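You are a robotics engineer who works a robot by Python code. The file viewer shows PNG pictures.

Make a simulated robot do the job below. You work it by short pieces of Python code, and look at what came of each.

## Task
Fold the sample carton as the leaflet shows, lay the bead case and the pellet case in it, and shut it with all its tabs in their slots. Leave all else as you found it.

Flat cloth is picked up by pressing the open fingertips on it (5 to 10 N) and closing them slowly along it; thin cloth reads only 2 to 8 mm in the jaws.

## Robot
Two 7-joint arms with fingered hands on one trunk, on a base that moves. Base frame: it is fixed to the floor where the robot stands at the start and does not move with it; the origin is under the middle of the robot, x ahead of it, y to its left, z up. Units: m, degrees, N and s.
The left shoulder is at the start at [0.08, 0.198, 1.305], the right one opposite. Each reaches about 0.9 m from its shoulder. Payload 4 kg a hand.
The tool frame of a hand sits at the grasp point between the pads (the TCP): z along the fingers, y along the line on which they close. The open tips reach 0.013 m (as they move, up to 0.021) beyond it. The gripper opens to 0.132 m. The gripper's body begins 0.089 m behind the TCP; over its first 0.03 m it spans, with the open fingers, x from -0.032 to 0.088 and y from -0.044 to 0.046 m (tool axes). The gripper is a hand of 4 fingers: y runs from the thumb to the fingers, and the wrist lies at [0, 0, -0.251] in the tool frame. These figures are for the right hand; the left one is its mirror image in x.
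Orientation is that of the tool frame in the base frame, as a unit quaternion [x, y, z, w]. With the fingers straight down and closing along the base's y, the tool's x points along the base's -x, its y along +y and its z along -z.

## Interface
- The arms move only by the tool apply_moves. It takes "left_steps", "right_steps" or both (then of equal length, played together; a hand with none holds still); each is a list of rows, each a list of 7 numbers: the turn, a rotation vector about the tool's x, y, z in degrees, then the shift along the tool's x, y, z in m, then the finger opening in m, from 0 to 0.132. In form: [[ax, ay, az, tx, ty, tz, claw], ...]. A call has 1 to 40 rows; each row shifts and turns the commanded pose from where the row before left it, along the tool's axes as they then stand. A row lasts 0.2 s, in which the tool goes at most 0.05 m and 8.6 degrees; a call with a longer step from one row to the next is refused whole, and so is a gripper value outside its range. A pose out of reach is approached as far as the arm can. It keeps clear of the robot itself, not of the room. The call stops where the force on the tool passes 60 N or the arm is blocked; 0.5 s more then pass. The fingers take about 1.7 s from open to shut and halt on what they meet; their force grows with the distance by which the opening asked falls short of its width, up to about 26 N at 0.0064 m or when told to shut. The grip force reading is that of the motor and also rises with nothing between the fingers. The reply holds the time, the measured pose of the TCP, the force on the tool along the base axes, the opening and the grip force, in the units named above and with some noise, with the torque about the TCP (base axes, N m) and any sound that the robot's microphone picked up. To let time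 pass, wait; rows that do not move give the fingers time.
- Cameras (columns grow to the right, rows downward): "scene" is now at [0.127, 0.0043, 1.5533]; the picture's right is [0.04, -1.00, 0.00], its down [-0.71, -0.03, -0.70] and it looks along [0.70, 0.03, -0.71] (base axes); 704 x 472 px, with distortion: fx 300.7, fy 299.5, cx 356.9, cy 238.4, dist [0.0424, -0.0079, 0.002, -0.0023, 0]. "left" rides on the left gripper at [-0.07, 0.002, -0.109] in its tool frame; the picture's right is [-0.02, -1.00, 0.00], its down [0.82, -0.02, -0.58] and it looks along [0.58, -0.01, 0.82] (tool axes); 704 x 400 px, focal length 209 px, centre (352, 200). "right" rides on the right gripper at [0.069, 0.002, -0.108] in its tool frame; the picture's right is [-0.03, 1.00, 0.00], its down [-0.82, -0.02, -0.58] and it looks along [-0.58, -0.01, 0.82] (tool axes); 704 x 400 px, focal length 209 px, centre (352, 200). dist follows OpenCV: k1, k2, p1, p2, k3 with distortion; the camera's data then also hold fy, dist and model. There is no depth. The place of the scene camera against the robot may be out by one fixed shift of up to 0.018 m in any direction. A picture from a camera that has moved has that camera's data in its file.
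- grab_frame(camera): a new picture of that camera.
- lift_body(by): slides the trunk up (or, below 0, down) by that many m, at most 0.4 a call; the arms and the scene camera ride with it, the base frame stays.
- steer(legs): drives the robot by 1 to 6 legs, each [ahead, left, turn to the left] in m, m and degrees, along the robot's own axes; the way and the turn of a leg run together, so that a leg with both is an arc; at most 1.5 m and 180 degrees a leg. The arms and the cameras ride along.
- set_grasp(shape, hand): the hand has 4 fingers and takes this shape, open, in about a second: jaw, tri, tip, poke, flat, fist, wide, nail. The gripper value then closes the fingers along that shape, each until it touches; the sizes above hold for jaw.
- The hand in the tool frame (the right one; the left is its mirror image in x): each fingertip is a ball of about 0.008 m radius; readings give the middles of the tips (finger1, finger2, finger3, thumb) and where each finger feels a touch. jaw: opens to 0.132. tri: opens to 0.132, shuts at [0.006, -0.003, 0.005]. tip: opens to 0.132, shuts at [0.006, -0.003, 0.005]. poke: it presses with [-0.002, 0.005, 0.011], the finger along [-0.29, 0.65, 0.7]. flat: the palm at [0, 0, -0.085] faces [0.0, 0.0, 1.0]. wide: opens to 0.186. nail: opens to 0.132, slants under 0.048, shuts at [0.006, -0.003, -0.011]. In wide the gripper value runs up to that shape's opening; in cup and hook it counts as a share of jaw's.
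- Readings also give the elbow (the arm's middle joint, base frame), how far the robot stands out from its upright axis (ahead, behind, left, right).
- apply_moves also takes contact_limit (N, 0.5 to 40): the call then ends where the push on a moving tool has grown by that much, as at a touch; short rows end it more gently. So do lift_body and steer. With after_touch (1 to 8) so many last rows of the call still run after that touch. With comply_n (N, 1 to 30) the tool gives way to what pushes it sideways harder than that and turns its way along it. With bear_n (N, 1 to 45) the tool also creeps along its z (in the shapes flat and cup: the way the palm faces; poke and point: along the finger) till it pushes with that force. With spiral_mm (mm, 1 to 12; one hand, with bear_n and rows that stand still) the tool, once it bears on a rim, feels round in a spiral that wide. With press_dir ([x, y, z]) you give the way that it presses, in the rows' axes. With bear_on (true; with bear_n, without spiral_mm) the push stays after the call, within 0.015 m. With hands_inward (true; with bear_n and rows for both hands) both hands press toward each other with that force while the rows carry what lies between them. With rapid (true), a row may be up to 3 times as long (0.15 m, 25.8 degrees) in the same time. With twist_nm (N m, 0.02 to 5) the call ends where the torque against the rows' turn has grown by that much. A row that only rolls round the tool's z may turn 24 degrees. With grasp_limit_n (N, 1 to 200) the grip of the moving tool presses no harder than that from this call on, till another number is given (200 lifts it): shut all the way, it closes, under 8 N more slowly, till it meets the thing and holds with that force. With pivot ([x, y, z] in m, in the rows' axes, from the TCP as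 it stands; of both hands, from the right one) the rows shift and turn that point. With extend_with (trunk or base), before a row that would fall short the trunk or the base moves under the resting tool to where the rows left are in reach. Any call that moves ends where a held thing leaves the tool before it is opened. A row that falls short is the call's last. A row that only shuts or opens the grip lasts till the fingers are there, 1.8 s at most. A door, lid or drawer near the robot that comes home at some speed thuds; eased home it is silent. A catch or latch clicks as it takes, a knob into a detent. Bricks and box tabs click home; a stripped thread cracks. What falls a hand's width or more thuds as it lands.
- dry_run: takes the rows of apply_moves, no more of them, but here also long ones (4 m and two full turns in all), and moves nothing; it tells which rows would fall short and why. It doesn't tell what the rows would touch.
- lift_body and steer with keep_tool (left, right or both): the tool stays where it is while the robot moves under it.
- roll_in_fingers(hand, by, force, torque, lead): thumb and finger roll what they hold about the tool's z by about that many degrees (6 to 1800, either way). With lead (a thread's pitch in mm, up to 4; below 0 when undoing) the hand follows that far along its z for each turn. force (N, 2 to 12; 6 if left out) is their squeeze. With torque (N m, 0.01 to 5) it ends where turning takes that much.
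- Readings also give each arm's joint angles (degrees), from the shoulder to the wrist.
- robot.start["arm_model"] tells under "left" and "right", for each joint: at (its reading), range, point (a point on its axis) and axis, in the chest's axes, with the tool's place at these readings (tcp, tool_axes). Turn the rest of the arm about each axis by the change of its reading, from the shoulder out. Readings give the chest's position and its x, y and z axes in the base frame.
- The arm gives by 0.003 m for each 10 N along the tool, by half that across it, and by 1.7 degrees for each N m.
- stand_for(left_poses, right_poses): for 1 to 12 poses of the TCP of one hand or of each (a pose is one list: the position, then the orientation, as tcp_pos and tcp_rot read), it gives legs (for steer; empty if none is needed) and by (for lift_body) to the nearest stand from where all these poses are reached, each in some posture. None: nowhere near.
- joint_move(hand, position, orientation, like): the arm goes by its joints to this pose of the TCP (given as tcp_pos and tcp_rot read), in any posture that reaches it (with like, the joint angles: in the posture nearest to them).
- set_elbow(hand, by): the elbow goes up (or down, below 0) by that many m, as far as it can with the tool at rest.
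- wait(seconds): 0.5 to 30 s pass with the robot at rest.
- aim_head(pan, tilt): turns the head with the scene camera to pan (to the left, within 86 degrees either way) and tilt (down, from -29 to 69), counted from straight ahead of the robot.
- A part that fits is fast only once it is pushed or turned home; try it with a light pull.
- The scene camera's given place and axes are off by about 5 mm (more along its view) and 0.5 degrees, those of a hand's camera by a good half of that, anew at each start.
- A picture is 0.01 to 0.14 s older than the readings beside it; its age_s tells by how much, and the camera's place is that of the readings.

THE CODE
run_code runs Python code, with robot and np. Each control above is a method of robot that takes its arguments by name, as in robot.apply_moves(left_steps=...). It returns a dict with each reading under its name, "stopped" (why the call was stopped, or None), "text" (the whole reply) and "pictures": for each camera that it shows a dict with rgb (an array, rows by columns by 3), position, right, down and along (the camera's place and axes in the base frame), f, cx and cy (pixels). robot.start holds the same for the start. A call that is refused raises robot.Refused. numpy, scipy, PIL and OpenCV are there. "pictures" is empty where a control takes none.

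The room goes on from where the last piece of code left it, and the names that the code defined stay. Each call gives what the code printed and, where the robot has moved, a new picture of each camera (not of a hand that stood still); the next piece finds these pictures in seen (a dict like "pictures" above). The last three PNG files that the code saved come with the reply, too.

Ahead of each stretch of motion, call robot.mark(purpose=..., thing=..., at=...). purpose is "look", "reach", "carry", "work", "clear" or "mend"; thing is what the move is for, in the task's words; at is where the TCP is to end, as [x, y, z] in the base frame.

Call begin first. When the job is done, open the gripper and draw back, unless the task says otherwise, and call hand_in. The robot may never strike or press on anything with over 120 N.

Request:
begin()

```text
The code runs in /workdir/runs/start0.
t: 0.0
left_tcp_pos: [0.3524, 0.1635, 0.9645]
left_tcp_rot: [-0.001, 1.0, -0.001, 0.001]
left_ft_force: [0.0, 0.1, 1.0]
left_wrist_torque: [0.03, -0.01, -0.03]
left_grip_width: 0.1318
left_grasp_force: 0.0
left_shape: jaw
left_fingertips: [[-0.0183, 0.0736, 0.0053], [0.018, 0.0738, 0.0043], [0.0183, -0.0744, 0.0055], [-0.0177, -0.0733, 0.0054]]
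left_joint angles: [-7.0, -58.3, 95.1, 81.2, 106.7, 163.1, -156.4]
left_elbow: [0.0692, 0.1978, 1.1035]
right_tcp_pos: [0.3535, -0.1612, 0.9631]
right_tcp_rot: [0.0, 1.0, 0.0, 0.0]
right_ft_force: [0.3, 0.7, 0.0]
right_wrist_torque: [0.02, -0.03, 0.02]
right_grip_width: 0.132
right_grasp_force: 0.1
right_shape: jaw
right_fingertips: [[0.0179, 0.074, 0.0049], [-0.0183, 0.0739, 0.0048], [-0.0178, -0.0741, 0.0054], [0.0181, -0.0745, 0.0057]]
right_joint angles: [-7.5, -57.7, 95.0, 80.8, 105.8, 163.9, 23.4]
right_elbow: [0.0684, -0.2025, 1.1038]
trunk travel left (down, up): [-0.715, 0.125]
robot x, y, heading: [0.0001, 0.0018, 0.2]
stands out: [0.447, 0.275, 0.275, 0.275]
chest position: [0.0018, -0.0006, 1.3064]
chest axes: [[1.0, 0.0, -0.0007], [0.0, 1.0, 0.0], [0.0007, 0.0, 1.0]]
head pan, tilt: [2.5, 45.5]
at 0 s; pictures: scene, right, left
```

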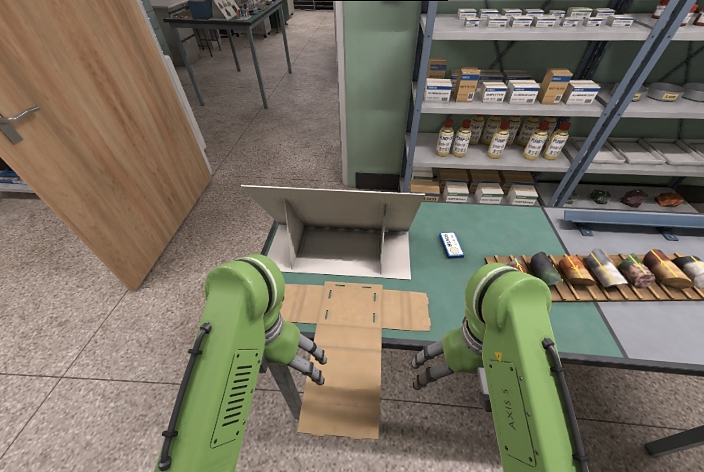

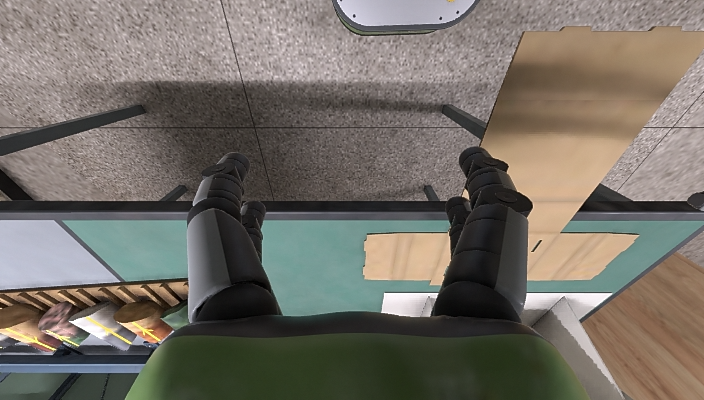

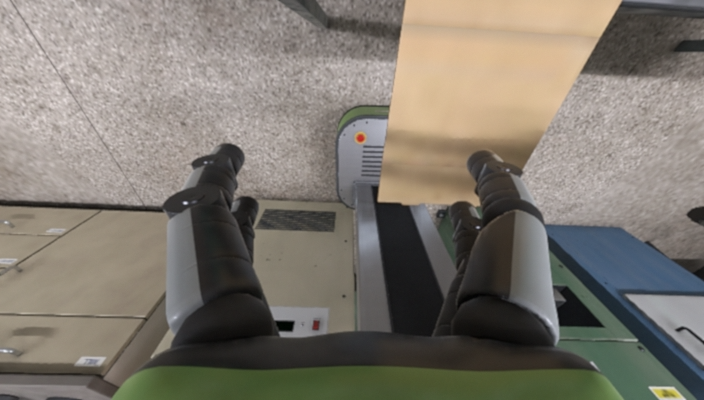

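```python
from PIL import Image
import numpy as np, cv2
print(robot.start.keys())
P=robot.start['pictures']
for k,v in P.items():
    print(k,{a:(b if a!='rgb' else b.shape) for a,b in v.items()})
def crop(p,box,s,name):
    im=Image.fromarray(p['rgb'] if isinstance(p,dict) else p).crop(box)
    im=im.resize((int(im.width*s),int(im.height*s)),Image.BICUBIC); im.save(name)
crop(P['scene'],(220,160,500,450),4,'a.png')
crop(P['scene'],(400,160,704,400),4,'b.png')
print(robot.start['arm_model'])
print([m for m in dir(robot) if not m.startswith('_')])
```

```text
dict_keys(['stopped', 'text', 't', 'left_tcp_pos', 'left_tcp_rot', 'left_ft_force', 'left_wrist_torque', 'left_grip_width', 'left_grasp_force', 'left_shape', 'left_fingertips', 'left_joint angles', 'left_elbow', 'right_tcp_pos', 'right_tcp_rot', 'right_ft_force', 'right_wrist_torque', 'right_grip_width', 'right_grasp_force', 'right_shape', 'right_fingertips', 'right_joint angles', 'right_elbow', 'trunk travel left (down, up)', 'robot x, y, heading', 'stands out', 'chest position', 'chest axes', 'head pan, tilt', 'pictures', 'arm_model'])
scene {'position': array([0.127 , 0.0043, 1.5533]), 'right': array([ 0.0444, -0.999 ,  0.    ]), 'down': array([-0.7132, -0.0317, -0.7002]), 'along': array([ 0.6995,  0.0311, -0.7139]), 'f': 300.7, 'cx': 356.9, 'cy': 238.4, 'fy': 299.5, 'dist': array([ 0.0424, -0.0079,  0.002 , -0.0023,  0.    ]), 'model': 'radial', 'age_s': 0.044, 'rgb': (472, 704, 3)}
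right {'position': array([ 0.2851, -0.1595,  1.0735]), 'right': array([2.540e-02, 9.997e-01, 9.000e-04]), 'down': array([ 0.8163, -0.0212,  0.5773]), 'along': array([ 0.5772, -0.0139, -0.8166]), 'f': 209.3, 'cx': 352.0, 'cy': 200.0, 'age_s': 0.047, 'rgb': (400, 704, 3)}
left {'position': array([0.4216, 0.1665, 1.0721]), 'right': array([ 0.0254, -0.9997,  0.0013]), 'down': array([-0.8159, -0.02  ,  0.5779]), 'along': array([-0.5777, -0.0157, -0.816 ]), 'f': 209.3, 'cx': 352.0, 'cy': 200.0, 'age_s': 0.034, 'rgb': (400, 704, 3)}
{'left': {'at': [-6.96, -58.33, 95.11, 81.18, 106.67, 163.05, -156.35], 'range': [[-107.0, 107.0], [-66.0, 124.0], [-26.0, 95.0], [2.0, 147.0], [-164.0, 164.0], [-164.0, 164.0], [-172.0, 172.0]], 'point': [[0.079, 0.1975, 0.1002], [0.079, 0.1975, 0.0002], [-0.0628, 0.2149, -0.0881], [0.0658, 0.1992, -0.2009], [0.1681, 0.1867, -0.1869], [0.35, 0.1644, -0.0895], [0.3501, 0.1643, -0.1595]], 'axis': [[-0.0007, 0.0, 1.0], [-0.1212, -0.9926, -0.0001], [-0.1212, -0.9926, -0.0001], [-0.1212, -0.9926, -0.0001], [-0.8764, 0.1071, -0.4695], [-0.7949, 0.3473, 0.4976], [-0.0026, 0.0015, 1.0]], 'slides': [False, False, False, False, False, False, False], 'tcp': [0.3506, 0.1641, -0.3408], 'tool_axes': [[-1.0, -0.001, -0.0026], [-0.001, 1.0, -0.0015], [0.0026, -0.0015, -1.0]]}, 'right': {'at': [-7.53, -57.66, 94.98, 80.77, 105.84, 163.86, 23.37], 'range': [[-107.0, 107.0], [-66.0, 124.0], [-26.0, 95.0], [2.0, 147.0], [-164.0, 164.0], [-164.0, 164.0], [-172.0, 172.0]], 'point': [[0.079, -0.1975, 0.1002], [0.079, -0.1975, 0.0002], [-0.0616, -0.2161, -0.0897], [0.0678, -0.199, -0.2014], [0.1701, -0.1855, -0.1871], [0.3515, -0.1615, -0.0893], [0.3516, -0.1615, -0.1593]], 'axis': [[0.0007, 0.0, -1.0], [0.1311, -0.9914, 0.0001], [0.1311, -0.9914, 0.0001], [0.1311, -0.9914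, 0.0001], [0.8743, 0.1156, 0.4714], [0.7957, 0.3435, -0.4989], [0.0014, 0.0003, -1.0]], 'slides': [False, False, False, False, False, False, False], 'tcp': [0.3518, -0.1614, -0.3406], 'tool_axes': [[-1.0, 0.0002, -0.0014], [0.0002, 1.0, 0.0003], [0.0014, 0.0003, -1.0]]}}
['Refused', 'start']
at 0 s; pictures: a.png, b.png
```

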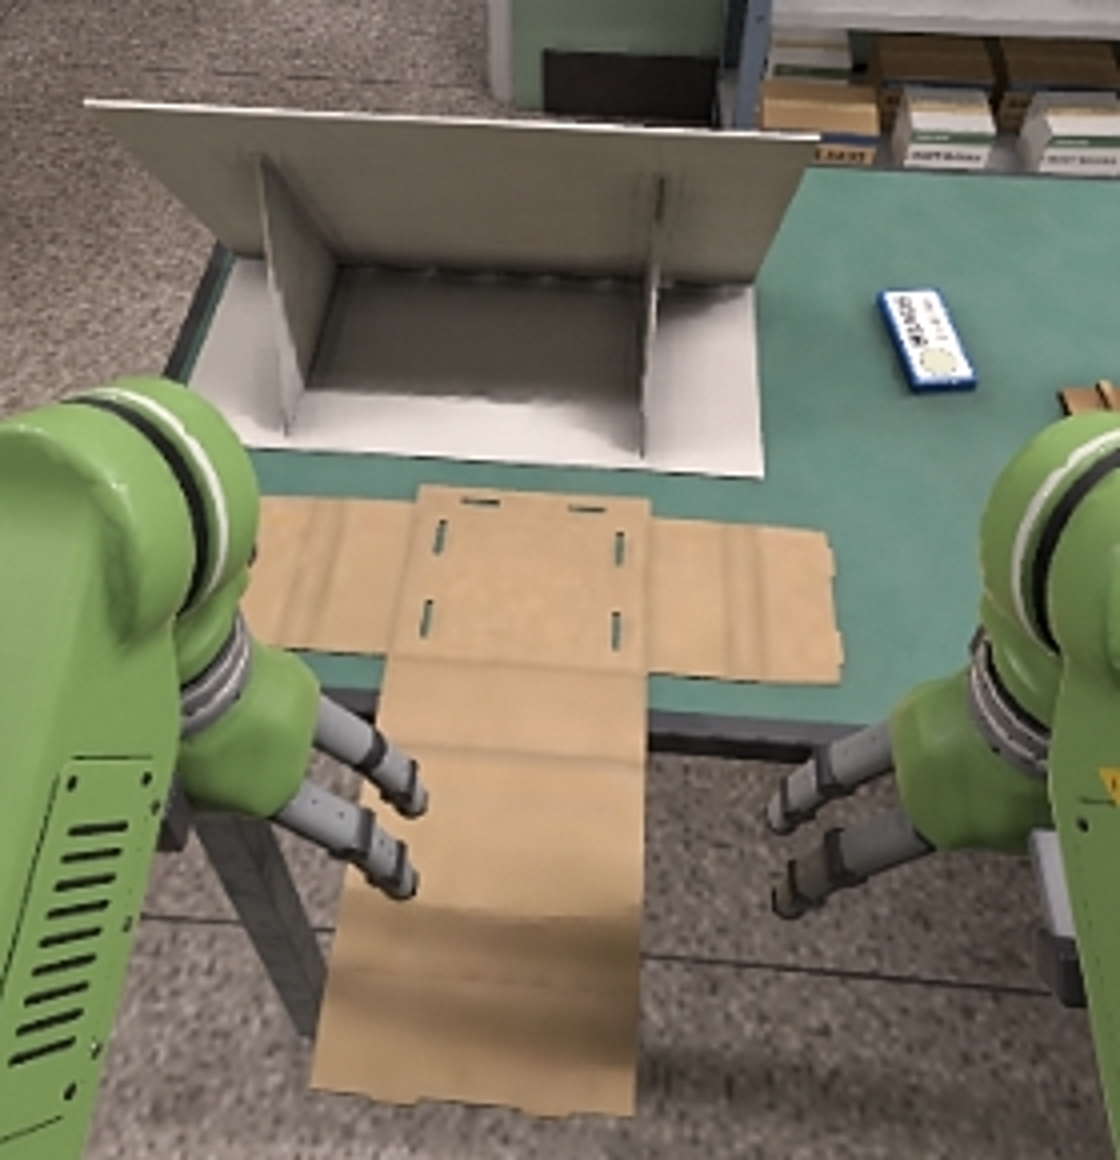

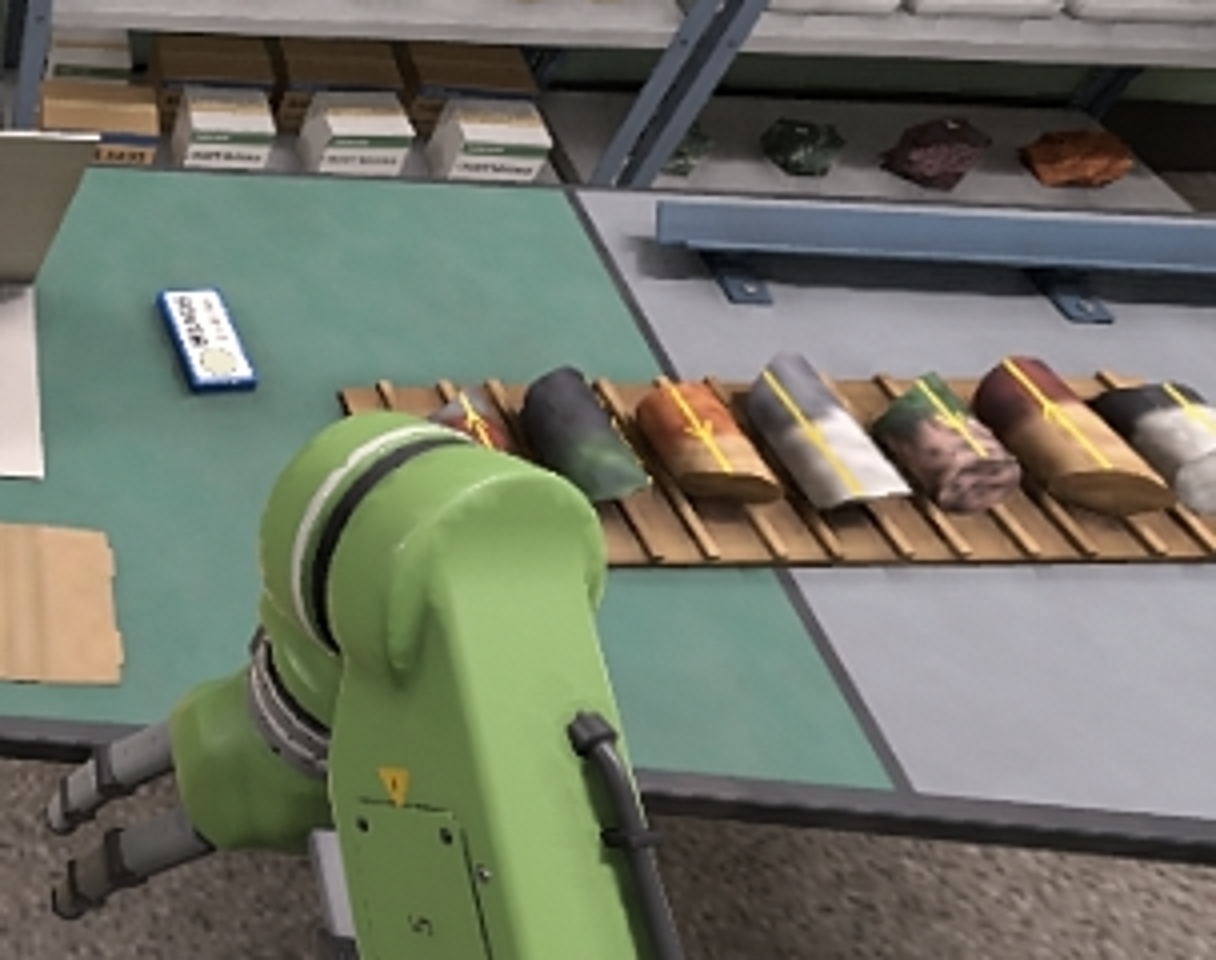

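```python
def ray(p,u,v):
    K=np.array([[p['f'],0,p['cx']],[0,p.get('fy',p['f']),p['cy']],[0,0,1.]])
    if 'dist' in p:
        x,y=cv2.undistortPoints(np.array([[[u,v]]],float),K,np.array(p['dist'],float))[0,0]
    else:
        x,y=(u-p['cx'])/p['f'],(v-p['cy'])/p['f']
    d=np.array(p['along'])+x*np.array(p['right'])+y*np.array(p['down'])
    return np.array(p['position'],float),d/np.linalg.norm(d)
def onz(p,u,v,z):
    o,d=ray(p,u,v); return o+d*(z-o[2])/d[2]
def proj(p,X):
    X=np.atleast_2d(X)-np.array(p['position'])
    c=np.stack([X@p['right'],X@p['down'],X@p['along']],1)
    K=np.array([[p['f'],0,p['cx']],[0,p.get('fy',p['f']),p['cy']],[0,0,1.]])
    uv,_=cv2.projectPoints(c,np.zeros(3),np.zeros(3),K,np.array(p.get('dist',np.zeros(5)),float))
    return uv[:,0]
def tri(*obs):
    A=np.zeros((3,3));b=np.zeros(3);R=[]
    for p,u,v in obs:
        o,d=ray(p,u,v);M=np.eye(3)-np.outer(d,d);A+=M;b+=M@o;R.append((o,M))
    X=np.linalg.solve(A,b)
    return X,[round(float(np.linalg.norm(M@(X-o))),4) for o,M in R]
np.set_printoptions(precision=4,suppress=True)
crop(P['right'],(340,0,704,330),3.5,'a.png')
crop(P['left'],(340,0,704,260),3.5,'b.png')
S=P['scene'];R_=P['right'];L_=P['left']
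print(tri((S,220+838/4,160+682/4),(R_,365,234)))
print(tri((S,220+826/4,160+532/4),(R_,364,279)))
print(tri((S,220+634/4,160+1114/4),(R_,524,32)))
print(tri((S,220+312/4,160+1088/4),(L_,378,202)))
print(tri((S,220+763/4,160+477/4),(R_,384,293)))
```

```text
(array([ 0.4822, -0.1508,  0.8778]), [0.0048, 0.0048])
(array([ 0.5923, -0.1543,  0.8714]), [0.0083, 0.0083])
(array([ 0.2705, -0.0295,  0.8679]), [0.0059, 0.0059])
(array([0.27  , 0.1276, 0.8597]), [0.0024, 0.0024])
(array([ 0.6382, -0.1175,  0.8689]), [0.0074, 0.0074])
at 0 s; pictures: a.png, b.png
```

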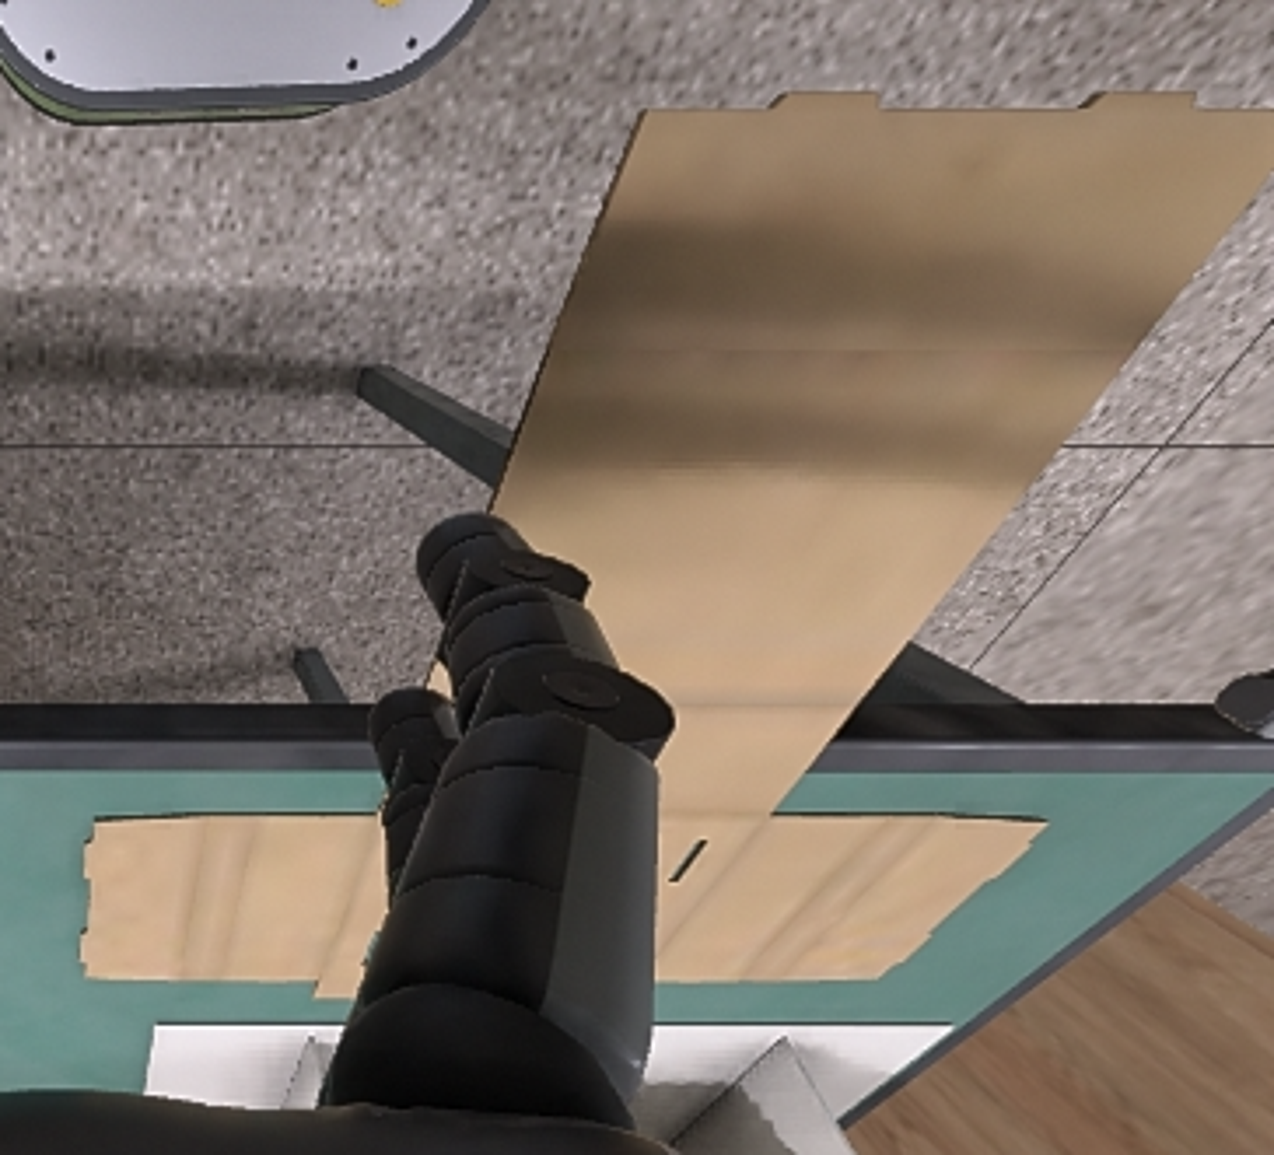

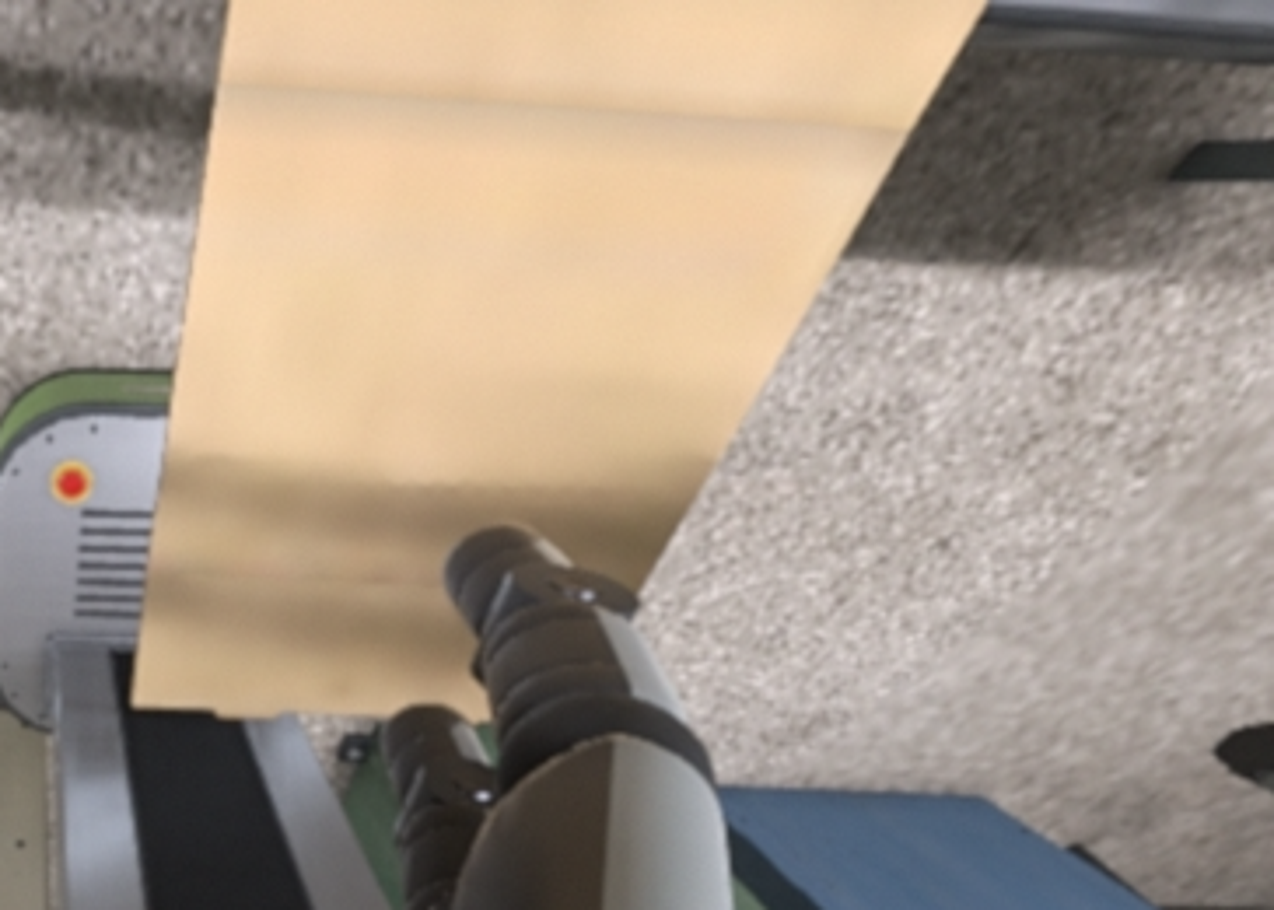

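```python
from scipy.spatial.transform import Rotation as Rot
st=robot.start
def tips(r,h):
    Rm=Rot.from_quat(r[h+'_tcp_rot']).as_matrix()
    return np.array(r[h+'_tcp_pos'])+np.array(r[h+'_fingertips'])@Rm.T
for h in('left','right'):
    T=tips(st,h);print(h,T,(proj(S,T)-[220,160])*4)
def A(u,v,z=0.865): return onz(S,220+u/4,160+v/4,z)
for n,(u,v) in dict(bFL=(421,485),bFR=(650,499),bNL=(387,653),bNR=(646,674),wRf=(826,532),wRn=(838,682),c1L=(364,740),c1R=(643,765),endL=(312,1088),endR=(634,1114),sbNR=(763,477),sbFR=(755,287),sbFL=(234,260),bead1=(878,292),bead2=(938,290),bead3=(975,388),bead4=(912,392),edge=(700,712),far=(900,172)).items():
    print(n,A(u,v))
for z in(1.0,1.05,1.1,1.15): print(z,A(85,103,z),A(820,137,z))
def B(u,v,z=0.865): return onz(R_,340+u/3.5,v/3.5,z)
for n,(u,v) in dict(wRn=(95,820),wRf=(88,978),bFR=(316,997),wLn=(1047,823),wLf=(880,978),bNL=(772,813),endR=(645,110),edge=(200,742),sbNR=(155,1024)).items(): print(n,B(u,v))
```

```text
left [[0.3706 0.2371 0.9591]
 [0.3343 0.2373 0.96  ]
 [0.3343 0.0891 0.9591]
 [0.3703 0.0902 0.9593]] [[ 96.9852 788.9738]
 [ 71.4377 865.4313]
 [386.3202 877.1401]
 [394.4737 799.6883]]
right [[ 0.3356 -0.0872  0.9582]
 [ 0.3718 -0.0873  0.9583]
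 [ 0.3713 -0.2353  0.9577]
 [ 0.3354 -0.2357  0.9574]] [[ 762.5569  892.0925]
 [ 756.5209  813.2349]
 [1065.0474  831.2424]
 [1086.6775  911.5772]]
bFL [0.6286 0.1154 0.865 ]
bFR [ 0.6236 -0.0449  0.865 ]
bNL [0.4994 0.1211 0.865 ]
bNR [ 0.492  -0.0404  0.865 ]
wRf [ 0.6019 -0.1637  0.865 ]
wRn [ 0.4924 -0.1579  0.865 ]
c1L [0.443  0.1267 0.865 ]
c1R [ 0.4349 -0.0379  0.865 ]
endL [0.2697 0.1244 0.865 ]
endR [ 0.2654 -0.0315  0.865 ]
sbNR [ 0.6462 -0.1249  0.865 ]
sbFR [ 0.8397 -0.1341  0.865 ]
sbFL [0.8529 0.2985 0.865 ]
bead1 [ 0.8383 -0.2337  0.865 ]
bead2 [ 0.8429 -0.2827  0.865 ]
bead3 [ 0.7373 -0.2909  0.865 ]
bead4 [ 0.7311 -0.2431  0.865 ]
edge [ 0.4689 -0.0725  0.865 ]
far [ 0.9958 -0.2764  0.865 ]
1.0 [0.882  0.3946 1.    ] [ 0.865  -0.1681  1.    ]
1.05 [0.8137 0.3593 1.05  ] [ 0.7983 -0.1525  1.05  ]
1.1 [0.7455 0.3241 1.1   ] [ 0.7316 -0.137   1.1   ]
1.15 [0.6773 0.2888 1.15  ] [ 0.665  -0.1214  1.15  ]
wRn [ 0.4909 -0.1436  0.865 ]
wRf [ 0.5952 -0.1453  0.865 ]
bFR [ 0.6137 -0.0336  0.865 ]
wLn [0.5025 0.2335 0.865 ]
wLf [0.6053 0.2326 0.865 ]
bNL [0.4941 0.1214 0.865 ]
endR [ 0.2754 -0.025   0.865 ]
edge [ 0.4527 -0.1061  0.865 ]
sbNR [ 0.6352 -0.1108  0.865 ]
at 0 s; pictures: none, as the robot has not moved
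```

```python
print('leg foot',onz(R_,447,108,0),onz(S,298,420,0),'far leg',onz(R_,427,187,0),'right legs',onz(R_,140,109,0),onz(R_,183,187,0))
print('wall',onz(S,380,187,0),'door',onz(S,135,290,0),onz(S,213,178,0))
print('table corners',B(1274,790),A(228,245),A(165,380))
print('base front',onz(R_,400,30,0.28),onz(L_,365,110,0.28),onz(L_,360,185,0.28))
def Rz(a): return Rot.from_euler('z',a,degrees=True)
def Ry(a): return Rot.from_euler('y',a,degrees=True)
def Rx(a): return Rot.from_euler('x',a,degrees=True)
DOWN=Rot.from_quat([0,1,0,0])
for pos,r in [([0.84,0.05,1.17],Rz(180)*DOWN),([0.84,0.0,1.17],Rz(165)*DOWN),([0.80,0.0,1.17],Rz(165)*DOWN)]:
    print(robot.stand_for(right_poses=[list(pos)+list(r.as_quat())])['text'])
print(robot.stand_for(left_poses=[[0.84,0.09,1.17,0,1,0,0]])['text'])
crop(S,(400,0,704,220),4,'a.png')
```

```text
leg foot [0.5158 0.2912 0.    ] [0.494 0.284 0.   ] far leg [0.9598 0.2759 0.    ] right legs [ 0.4826 -1.1815  0.    ] [ 0.9217 -1.191   0.    ]
wall [ 2.2861 -0.101   0.    ] door [ 1.1523  1.3952 -0.    ] [2.3488 1.3824 0.    ]
table corners [0.4869 0.3069 0.865 ] [0.8711 0.3078 0.865 ] [0.7183 0.32   0.865 ]
base front [ 0.2357 -0.0159  0.28  ] [0.254 0.115 0.28 ] [-0.0572  0.118   0.28  ]
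legs: [[0.225, 0.075, 0.0], [0.0, 0.0, 15.0]]
by: 0.1
legs: [[0.3, 0.0, 0.0]]
by: 0.1
legs: [[0.225, 0.075, 0.0]]
by: 0.1
legs: [[0.3, 0.0, 0.0]]
by: 0.1
at 0 s; pictures: scene, a.png
```

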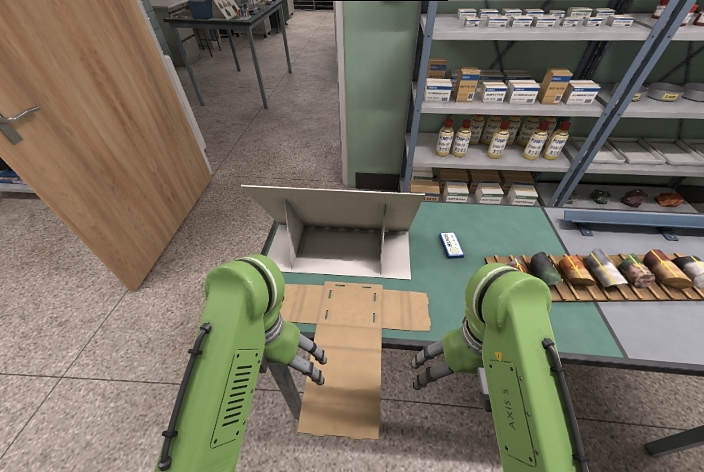

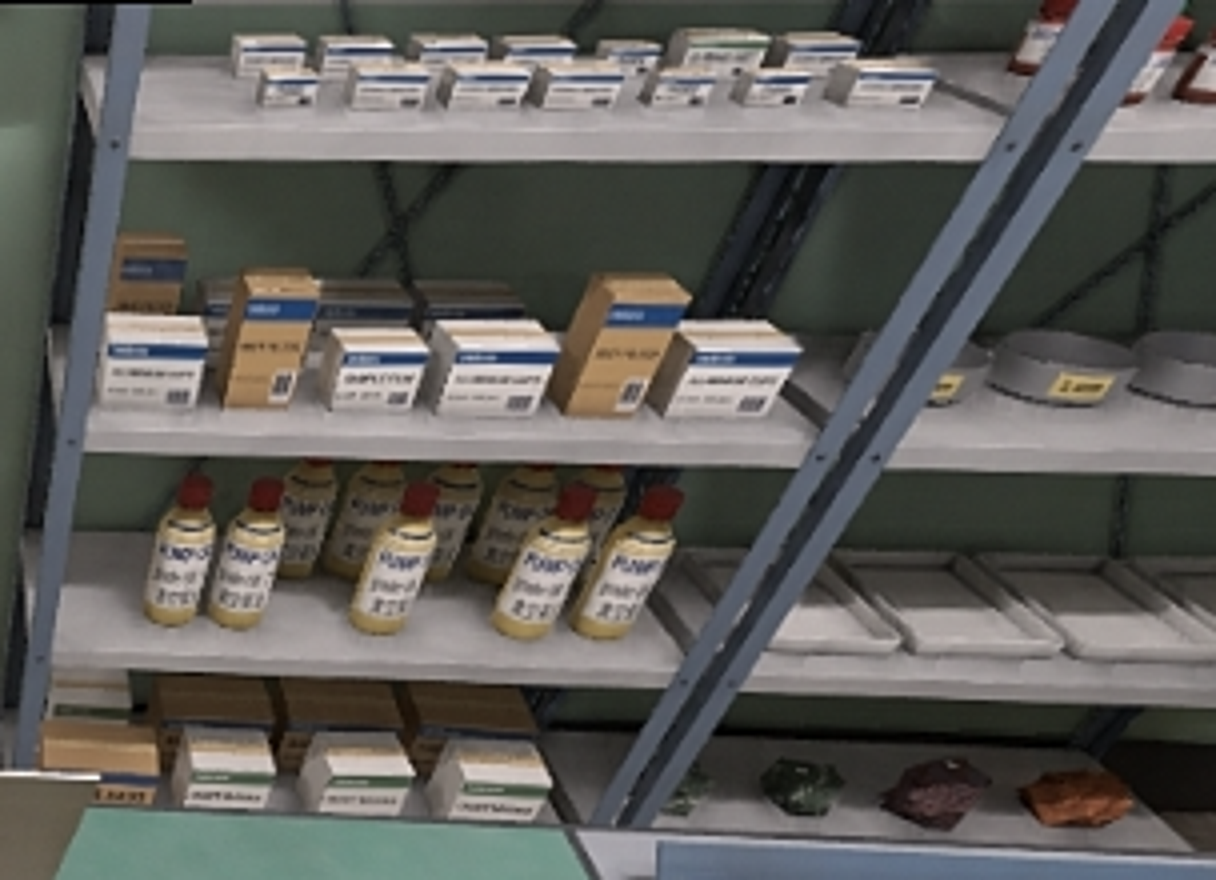

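```python
from scipy.optimize import least_squares
AM=st['arm_model']
last=st
def fk(h,q,chest=None,axes=None):
    m=AM[h]; Rm=np.eye(3); t=np.zeros(3); pts=[]
    for i in range(7):
        a=np.array(m['axis'][i]);a=a/np.linalg.norm(a);p=np.array(m['point'][i])
        pts.append(Rm@p+t)
        Ri=Rot.from_rotvec(a*np.radians(q[i]-m['at'][i])).as_matrix()
        t=Rm@(p-Ri@p)+t; Rm=Rm@Ri
    tcp=Rm@np.array(m['tcp'])+t; Rt=Rm@np.array(m['tool_axes']).T
    c=np.array(last['chest position'] if chest is None else chest); Ca=np.array(last['chest axes'] if axes is None else axes).T
    return c+Ca@tcp, Ca@Rt, np.array([c+Ca@p for p in pts])
def ik(h,pos,rot,q0=None,chest=None,axes=None,w=1e-4,margin=2):
    m=AM[h];rg=np.array(m['range']);lo=rg[:,0]+margin;hi=rg[:,1]-margin
    q0=np.clip(np.array(last[h+'_joint angles'] if q0 is None else q0,float),lo+1e-3,hi-1e-3)
    def f(q):
        p,Rm,_=fk(h,q,chest,axes)
        return np.r_[(p-pos)*10,(Rot.from_matrix(Rm)*rot.inv()).as_rotvec()*2,(q-q0)*w]
    s=least_squares(f,q0,bounds=(lo,hi))
    return s.x,np.linalg.norm(s.fun[:3])/10,np.degrees(np.linalg.norm(s.fun[3:6])/2)
print(fk('right',st['right_joint angles'])[:2])
for dx in(0.0,0.15,0.18):
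  for dz in (0,0.1):
    ch=[dx,0,1.305+dz]
    for pos,r in [([0.82,0.03,1.19],Rz(180)*DOWN),([0.80,0.0,1.19],Rz(165)*DOWN),([0.78,0.02,1.19],Rz(170)*Ry(-10)*DOWN)]:
        best=min((ik('right',np.array(pos),r,q0,ch) for q0 in ([20,30,30,30,100,140,-150],[20,30,30,30,-100,-140,150],[20,30,30,30,100,140,150])),key=lambda x:x[1]+x[2]/100)
        print(dx,dz,pos,best[0].round(0),round(best[1],3),round(best[2],1))
```

```text
(array([ 0.3533, -0.1622,  0.9657]), array([[-1.    ,  0.0019,  0.0007],
       [ 0.0019,  1.    ,  0.0003],
       [-0.0007,  0.0003, -1.    ]]))
0.0 0 [0.82, 0.03, 1.19] [ -17.  100.  -12.   19.  147.  106. -106.] 0.055 19.5
0.0 0 [0.8, 0.0, 1.19] [-15. 101. -12.  19. 144. 112. -96.] 0.044 15.8
0.0 0 [0.78, 0.02, 1.19] [ -16.  101.  -12.   19.  144.  120. -103.] 0.054 19.4
0.0 0.1 [0.82, 0.03, 1.19] [ -17.   92.  -12.   19.  151.   97. -102.] 0.051 17.8
0.0 0.1 [0.8, 0.0, 1.19] [-15.  92. -12.  19. 148. 103. -92.] 0.04 14.1
0.0 0.1 [0.78, 0.02, 1.19] [-16.  93. -12.  19. 149. 110. -99.] 0.049 17.7
0.15 0 [0.82, 0.03, 1.19] [ -21.  101.  -11.   19.  126.  140. -123.] 0.0 0.1
0.15 0 [0.8, 0.0, 1.19] [ -19.   74.   29.   15.  108.  162. -128.] 0.0 0.0
0.15 0 [0.78, 0.02, 1.19] [ -19.   93.    4.   12.  113.  162. -131.] 0.0 0.0
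0.15 0.1 [0.82, 0.03, 1.19] [ -21.   77.   19.    4.   44. -125.  155.] 0.0 0.0
0.15 0.1 [0.8, 0.0, 1.19] [ -19.   59.   25.   33.  111.  158. -125.] 0.0 0.0
0.15 0.1 [0.78, 0.02, 1.19] [ -19.   71.   14.   24.  114.  161. -130.] 0.0 0.0
0.18 0 [0.82, 0.03, 1.19] [ -22.   75.   28.   15.  108.  162. -140.] 0.0 0.0
0.18 0 [0.8, 0.0, 1.19] [ -20.   63.   51.    4.  108.  162. -127.] 0.001 0.2
0.18 0 [0.78, 0.02, 1.19] [ -20.   93.    9.    4.  113.  162. -130.] 0.013 2.8
0.18 0.1 [0.82, 0.03, 1.19] [ -22.   59.   26.   30.  113.  156. -135.] 0.0 0.0
0.18 0.1 [0.8, 0.0, 1.19] [ -20.   47.   45.   26.  108.  162. -127.] 0.0 0.0
0.18 0.1 [0.78, 0.02, 1.19] [ -20.   57.   41.   11.  113.  162. -130.] 0.0 0.0
at 0 s; pictures: none, as the robot has not moved
```

```python
from scipy.spatial.transform import Slerp
def upd(r):
    global last
    if 'right_tcp_pos' in r: last=r
    return r
def pose(h): return np.array(last[h+'_tcp_pos']),Rot.from_quat(last[h+'_tcp_rot'])
def show(r=None,hs=('left','right')):
    r=r or last
    print('t',r['t'],'stopped',r['stopped'],'base',r.get('robot x, y, heading'),'chest',r.get('chest position'))
    for h in hs:
        Rm=Rot.from_quat(r[h+'_tcp_rot']).as_matrix()
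        print(h,'pos',r[h+'_tcp_pos'],'x',Rm[:,0].round(2),'z',Rm[:,2].round(2),'F',r[h+'_ft_force'],'w',r[h+'_grip_width'],'gf',r[h+'_grasp_force'],'q',r[h+'_joint angles'])
    ex=[l for l in r['text'].split('\n') if not any(l.startswith(k) for k in ('t:','left_tcp','right_tcp','left_ft','right_ft','left_wrist','right_wrist','left_gr','right_gr','left_shape','right_shape','left_fingertips','right_fingertips','left_joint','right_joint','left_elbow','right_elbow','trunk travel','robot x','stands out','chest','head pan'))]
    if ex: print('\n'.join(ex))
def seg(p0,r0,w0,p1,r1,w1,n=None,v=0.04,a=8.0):
    ang=np.degrees((r0.inv()*r1).magnitude())
    if n is None: n=max(1,int(np.ceil(np.linalg.norm(p1-p0)/v-1e-6)),int(np.ceil(ang/a-1e-6)))
    sl=Slerp([0,1],Rot.concatenate([r0,r1]))
    return [(p0+(p1-p0)*k/n,sl(k/n),w0+(w1-w0)*k/n) for k in range(1,n+1)]
def path(start,wps,v=0.04,a=8.0):
    out=[];cur=start
    for w in wps:
        tgt=(np.array(w[0],float),w[1] if w[1] is not None else cur[1],w[2] if w[2] is not None else cur[2])
        out+=seg(*cur,*tgt,n=(w[3] if len(w)>3 else None),v=v,a=a);cur=tgt
    return out
def torows(start,ps):
    rows=[];p,r=start[0],start[1]
    for p1,r1,w in ps:
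        rows.append([float(x) for x in np.r_[np.degrees((r.inv()*r1).as_rotvec()),r.inv().apply(p1-p),np.clip(w,0,0.132)]]);p,r=p1,r1
    return rows
W={'left':0.132,'right':0.132}
def cur(h): return (*pose(h),W[h])
def plan(h,wps,**k):
    s=cur(h); return torows(s,path(s,wps,**k))
def go(h,wps,v=0.04,a=8.0,**k):
    rows=plan(h,wps,v=v,a=a)
    r=upd(robot.apply_moves(**{h+'_steps':rows},**k)); W[h]=rows[-1][6]; return r
def dry(h,wps,**k):
    r=robot.dry_run(**{h+'_steps':plan(h,wps,**k)}); print(r['text']); return r
robot.mark(purpose='look',thing='leaflet',at=[0.83,0.03,1.18])
upd(robot.lift_body(by=0.1));show()
upd(robot.steer(legs=[[0.17,0,0]]));show()
dry('right',[([0.58,-0.17,1.19],Rz(64)*DOWN,None),([0.72,-0.12,1.21],Rz(128)*DOWN,None),([0.83,-0.02,1.18],Rz(176)*DOWN,None)])
```

```text
t 1.7 stopped None base [0.0001, 0.0018, 0.2] chest [0.0011, -0.0004, 1.4037]
left pos [0.3524, 0.1634, 1.0632] x [-1.  0. -0.] z [ 0. -0. -1.] F [-0.8, -0.4, -0.2] w 0.1318 gf 0.1 q [-7.0, -58.7, 95.8, 80.9, 106.1, 163.7, -157.0]
right pos [0.3528, -0.1616, 1.0638] x [-1.  0.  0.] z [-0.  0. -1.] F [0.7, -1.0, -0.4] w 0.132 gf 0.1 q [-7.5, -58.2, 95.9, 80.3, 105.8, 163.9, 23.3]
t 3.9 stopped None base [0.1684, -0.0029, -0.1] chest [0.1733, 0.0001, 1.4027]
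left pos [0.524, 0.1633, 1.0643] x [-1.  0.  0.] z [-0. -0. -1.] F [-0.4, 0.7, 0.3] w 0.1318 gf 0.0 q [-6.9, -58.7, 95.9, 80.8, 106.0, 163.7, -157.0]
right pos [0.5247, -0.1614, 1.0638] x [-1.  0.  0.] z [-0.  0. -1.] F [0.9, 0.3, 0.0] w 0.132 gf 0.1 q [-7.5, -58.2, 96.0, 80.2, 105.7, 164.0, 23.2]
right hand would fall short: row 1, 2, 3, 4, 5, 6, 7, 8, 9, 10, 12 (row 1: joint 3, 6 at its end (1 is at the shoulder); short by 0.015 m and 7.0 degrees; another posture of the arm reaches the last pose; with extend_with the robot looks for a place from which the rows are in reach)
right fingertips at the last pose, as now bent (base frame): [[0.841, -0.095, 1.176], [0.805, -0.093, 1.176], [0.815, 0.055, 1.176], [0.851, 0.052, 1.176]]
at 4 s; pictures: scene, right, left
```

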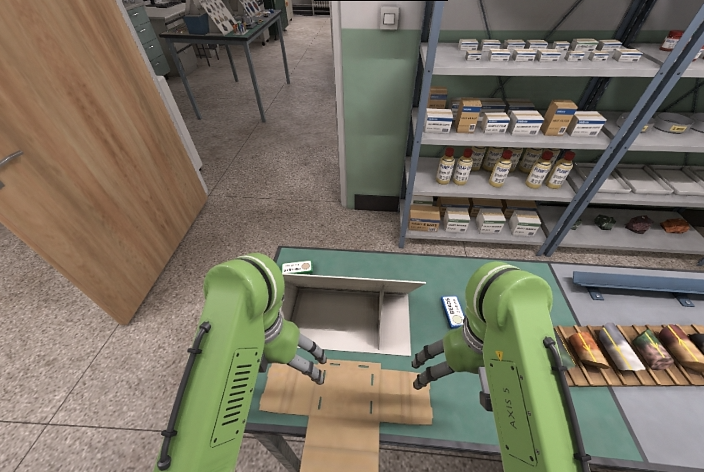

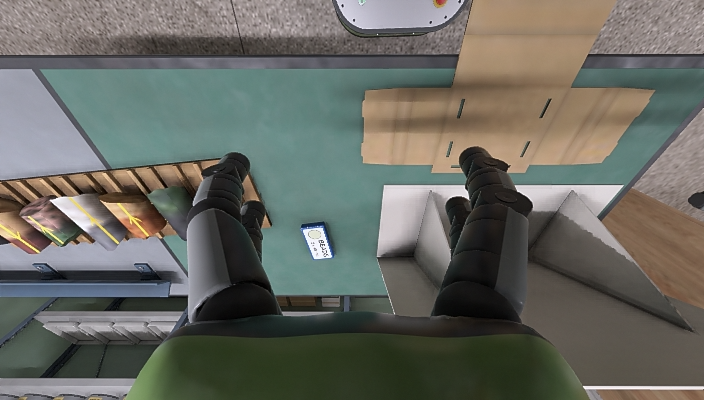

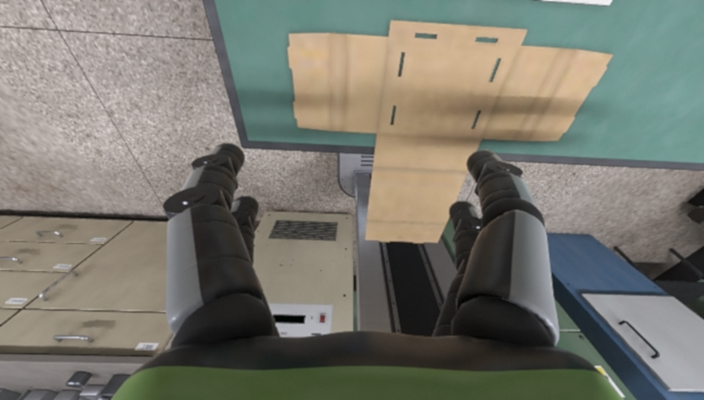

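```python
S2,R2,L2=seen['scene'],seen['right'],seen['left']
crop(S2,(240,240,480,472),4.5,'a.png')
crop(R2,(290,40,704,400),3,'b.png')
crop(L2,(260,0,640,260),3.4,'c.png')
print(tri((S,220+820/4,160+137/4),(S2,425,283),(R2,397,387)))
print(onz(S2,297,268,0.875))
q0=np.array(last['right_joint angles'])
q1,e,a=ik('right',np.array([0.83,0.0,1.18]),Rz(172)*DOWN,[-20,59,25,33,111,158,-125]);print(q1,e,a)
for s in np.linspace(0,1,11):
    p,Rm,pts=fk('right',q0+(q1-q0)*s);print(round(s,1),p,Rm[:,2].round(2),Rm[:,0].round(2),pts[5])
```

```text
(array([ 0.6948, -0.1275,  1.1202]), [0.0062, 0.004, 0.0026])
[0.913  0.2275 0.875 ]
[ -18.9165   61.468    20.8868   32.6966  115.0412  153.6536 -128.0663] 6.226913665662161e-07 0.00011544160770476099
0.0 [ 0.5239 -0.1618  1.0632] [-0. -0. -1.] [-1.  0.  0.] [ 0.5248 -0.1618  1.3145]
0.1 [ 0.5528 -0.152   1.0446] [-0. -0. -1.] [-0.96 -0.3   0.  ] [ 0.5538 -0.1518  1.2959]
0.2 [ 0.5858 -0.1403  1.0315] [-0. -0. -1.] [-0.83 -0.56  0.  ] [ 0.587  -0.1399  1.2828]
0.3 [ 0.6217 -0.1267  1.0251] [-0. -0. -1.] [-0.62 -0.78  0.  ] [ 0.6229 -0.1261  1.2764]
0.4 [ 0.6591 -0.1111  1.0258] [-0. -0. -1.] [-0.36 -0.93  0.  ] [ 0.6602 -0.1105  1.2771]
0.5 [ 0.6963 -0.0939  1.0342] [-0. -0. -1.] [-0.07 -1.    0.  ] [ 0.6974 -0.0932  1.2855]
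0.6 [ 0.7319 -0.0755  1.0501] [-0. -0. -1.] [ 0.23 -0.97  0.  ] [ 0.7329 -0.0748  1.3014]
0.7 [ 0.7644 -0.0563  1.0734] [-0. -0. -1.] [ 0.51 -0.86  0.  ] [ 0.7652 -0.0556  1.3247]
0.8 [ 0.7924 -0.0368  1.1034] [-0. -0. -1.] [ 0.74 -0.67 -0.  ] [ 0.7929 -0.0363  1.3547]
0.9 [ 0.8146 -0.0178  1.1393] [-0. -0. -1.] [ 0.9  -0.43 -0.  ] [ 0.8148 -0.0175  1.3906]
1.0 [ 0.83 -0.    1.18] [ 0. -0. -1.] [ 0.99 -0.14  0.  ] [0.8299 0.0001 1.4313]
at 4 s; pictures: a.png, b.png, c.png
```

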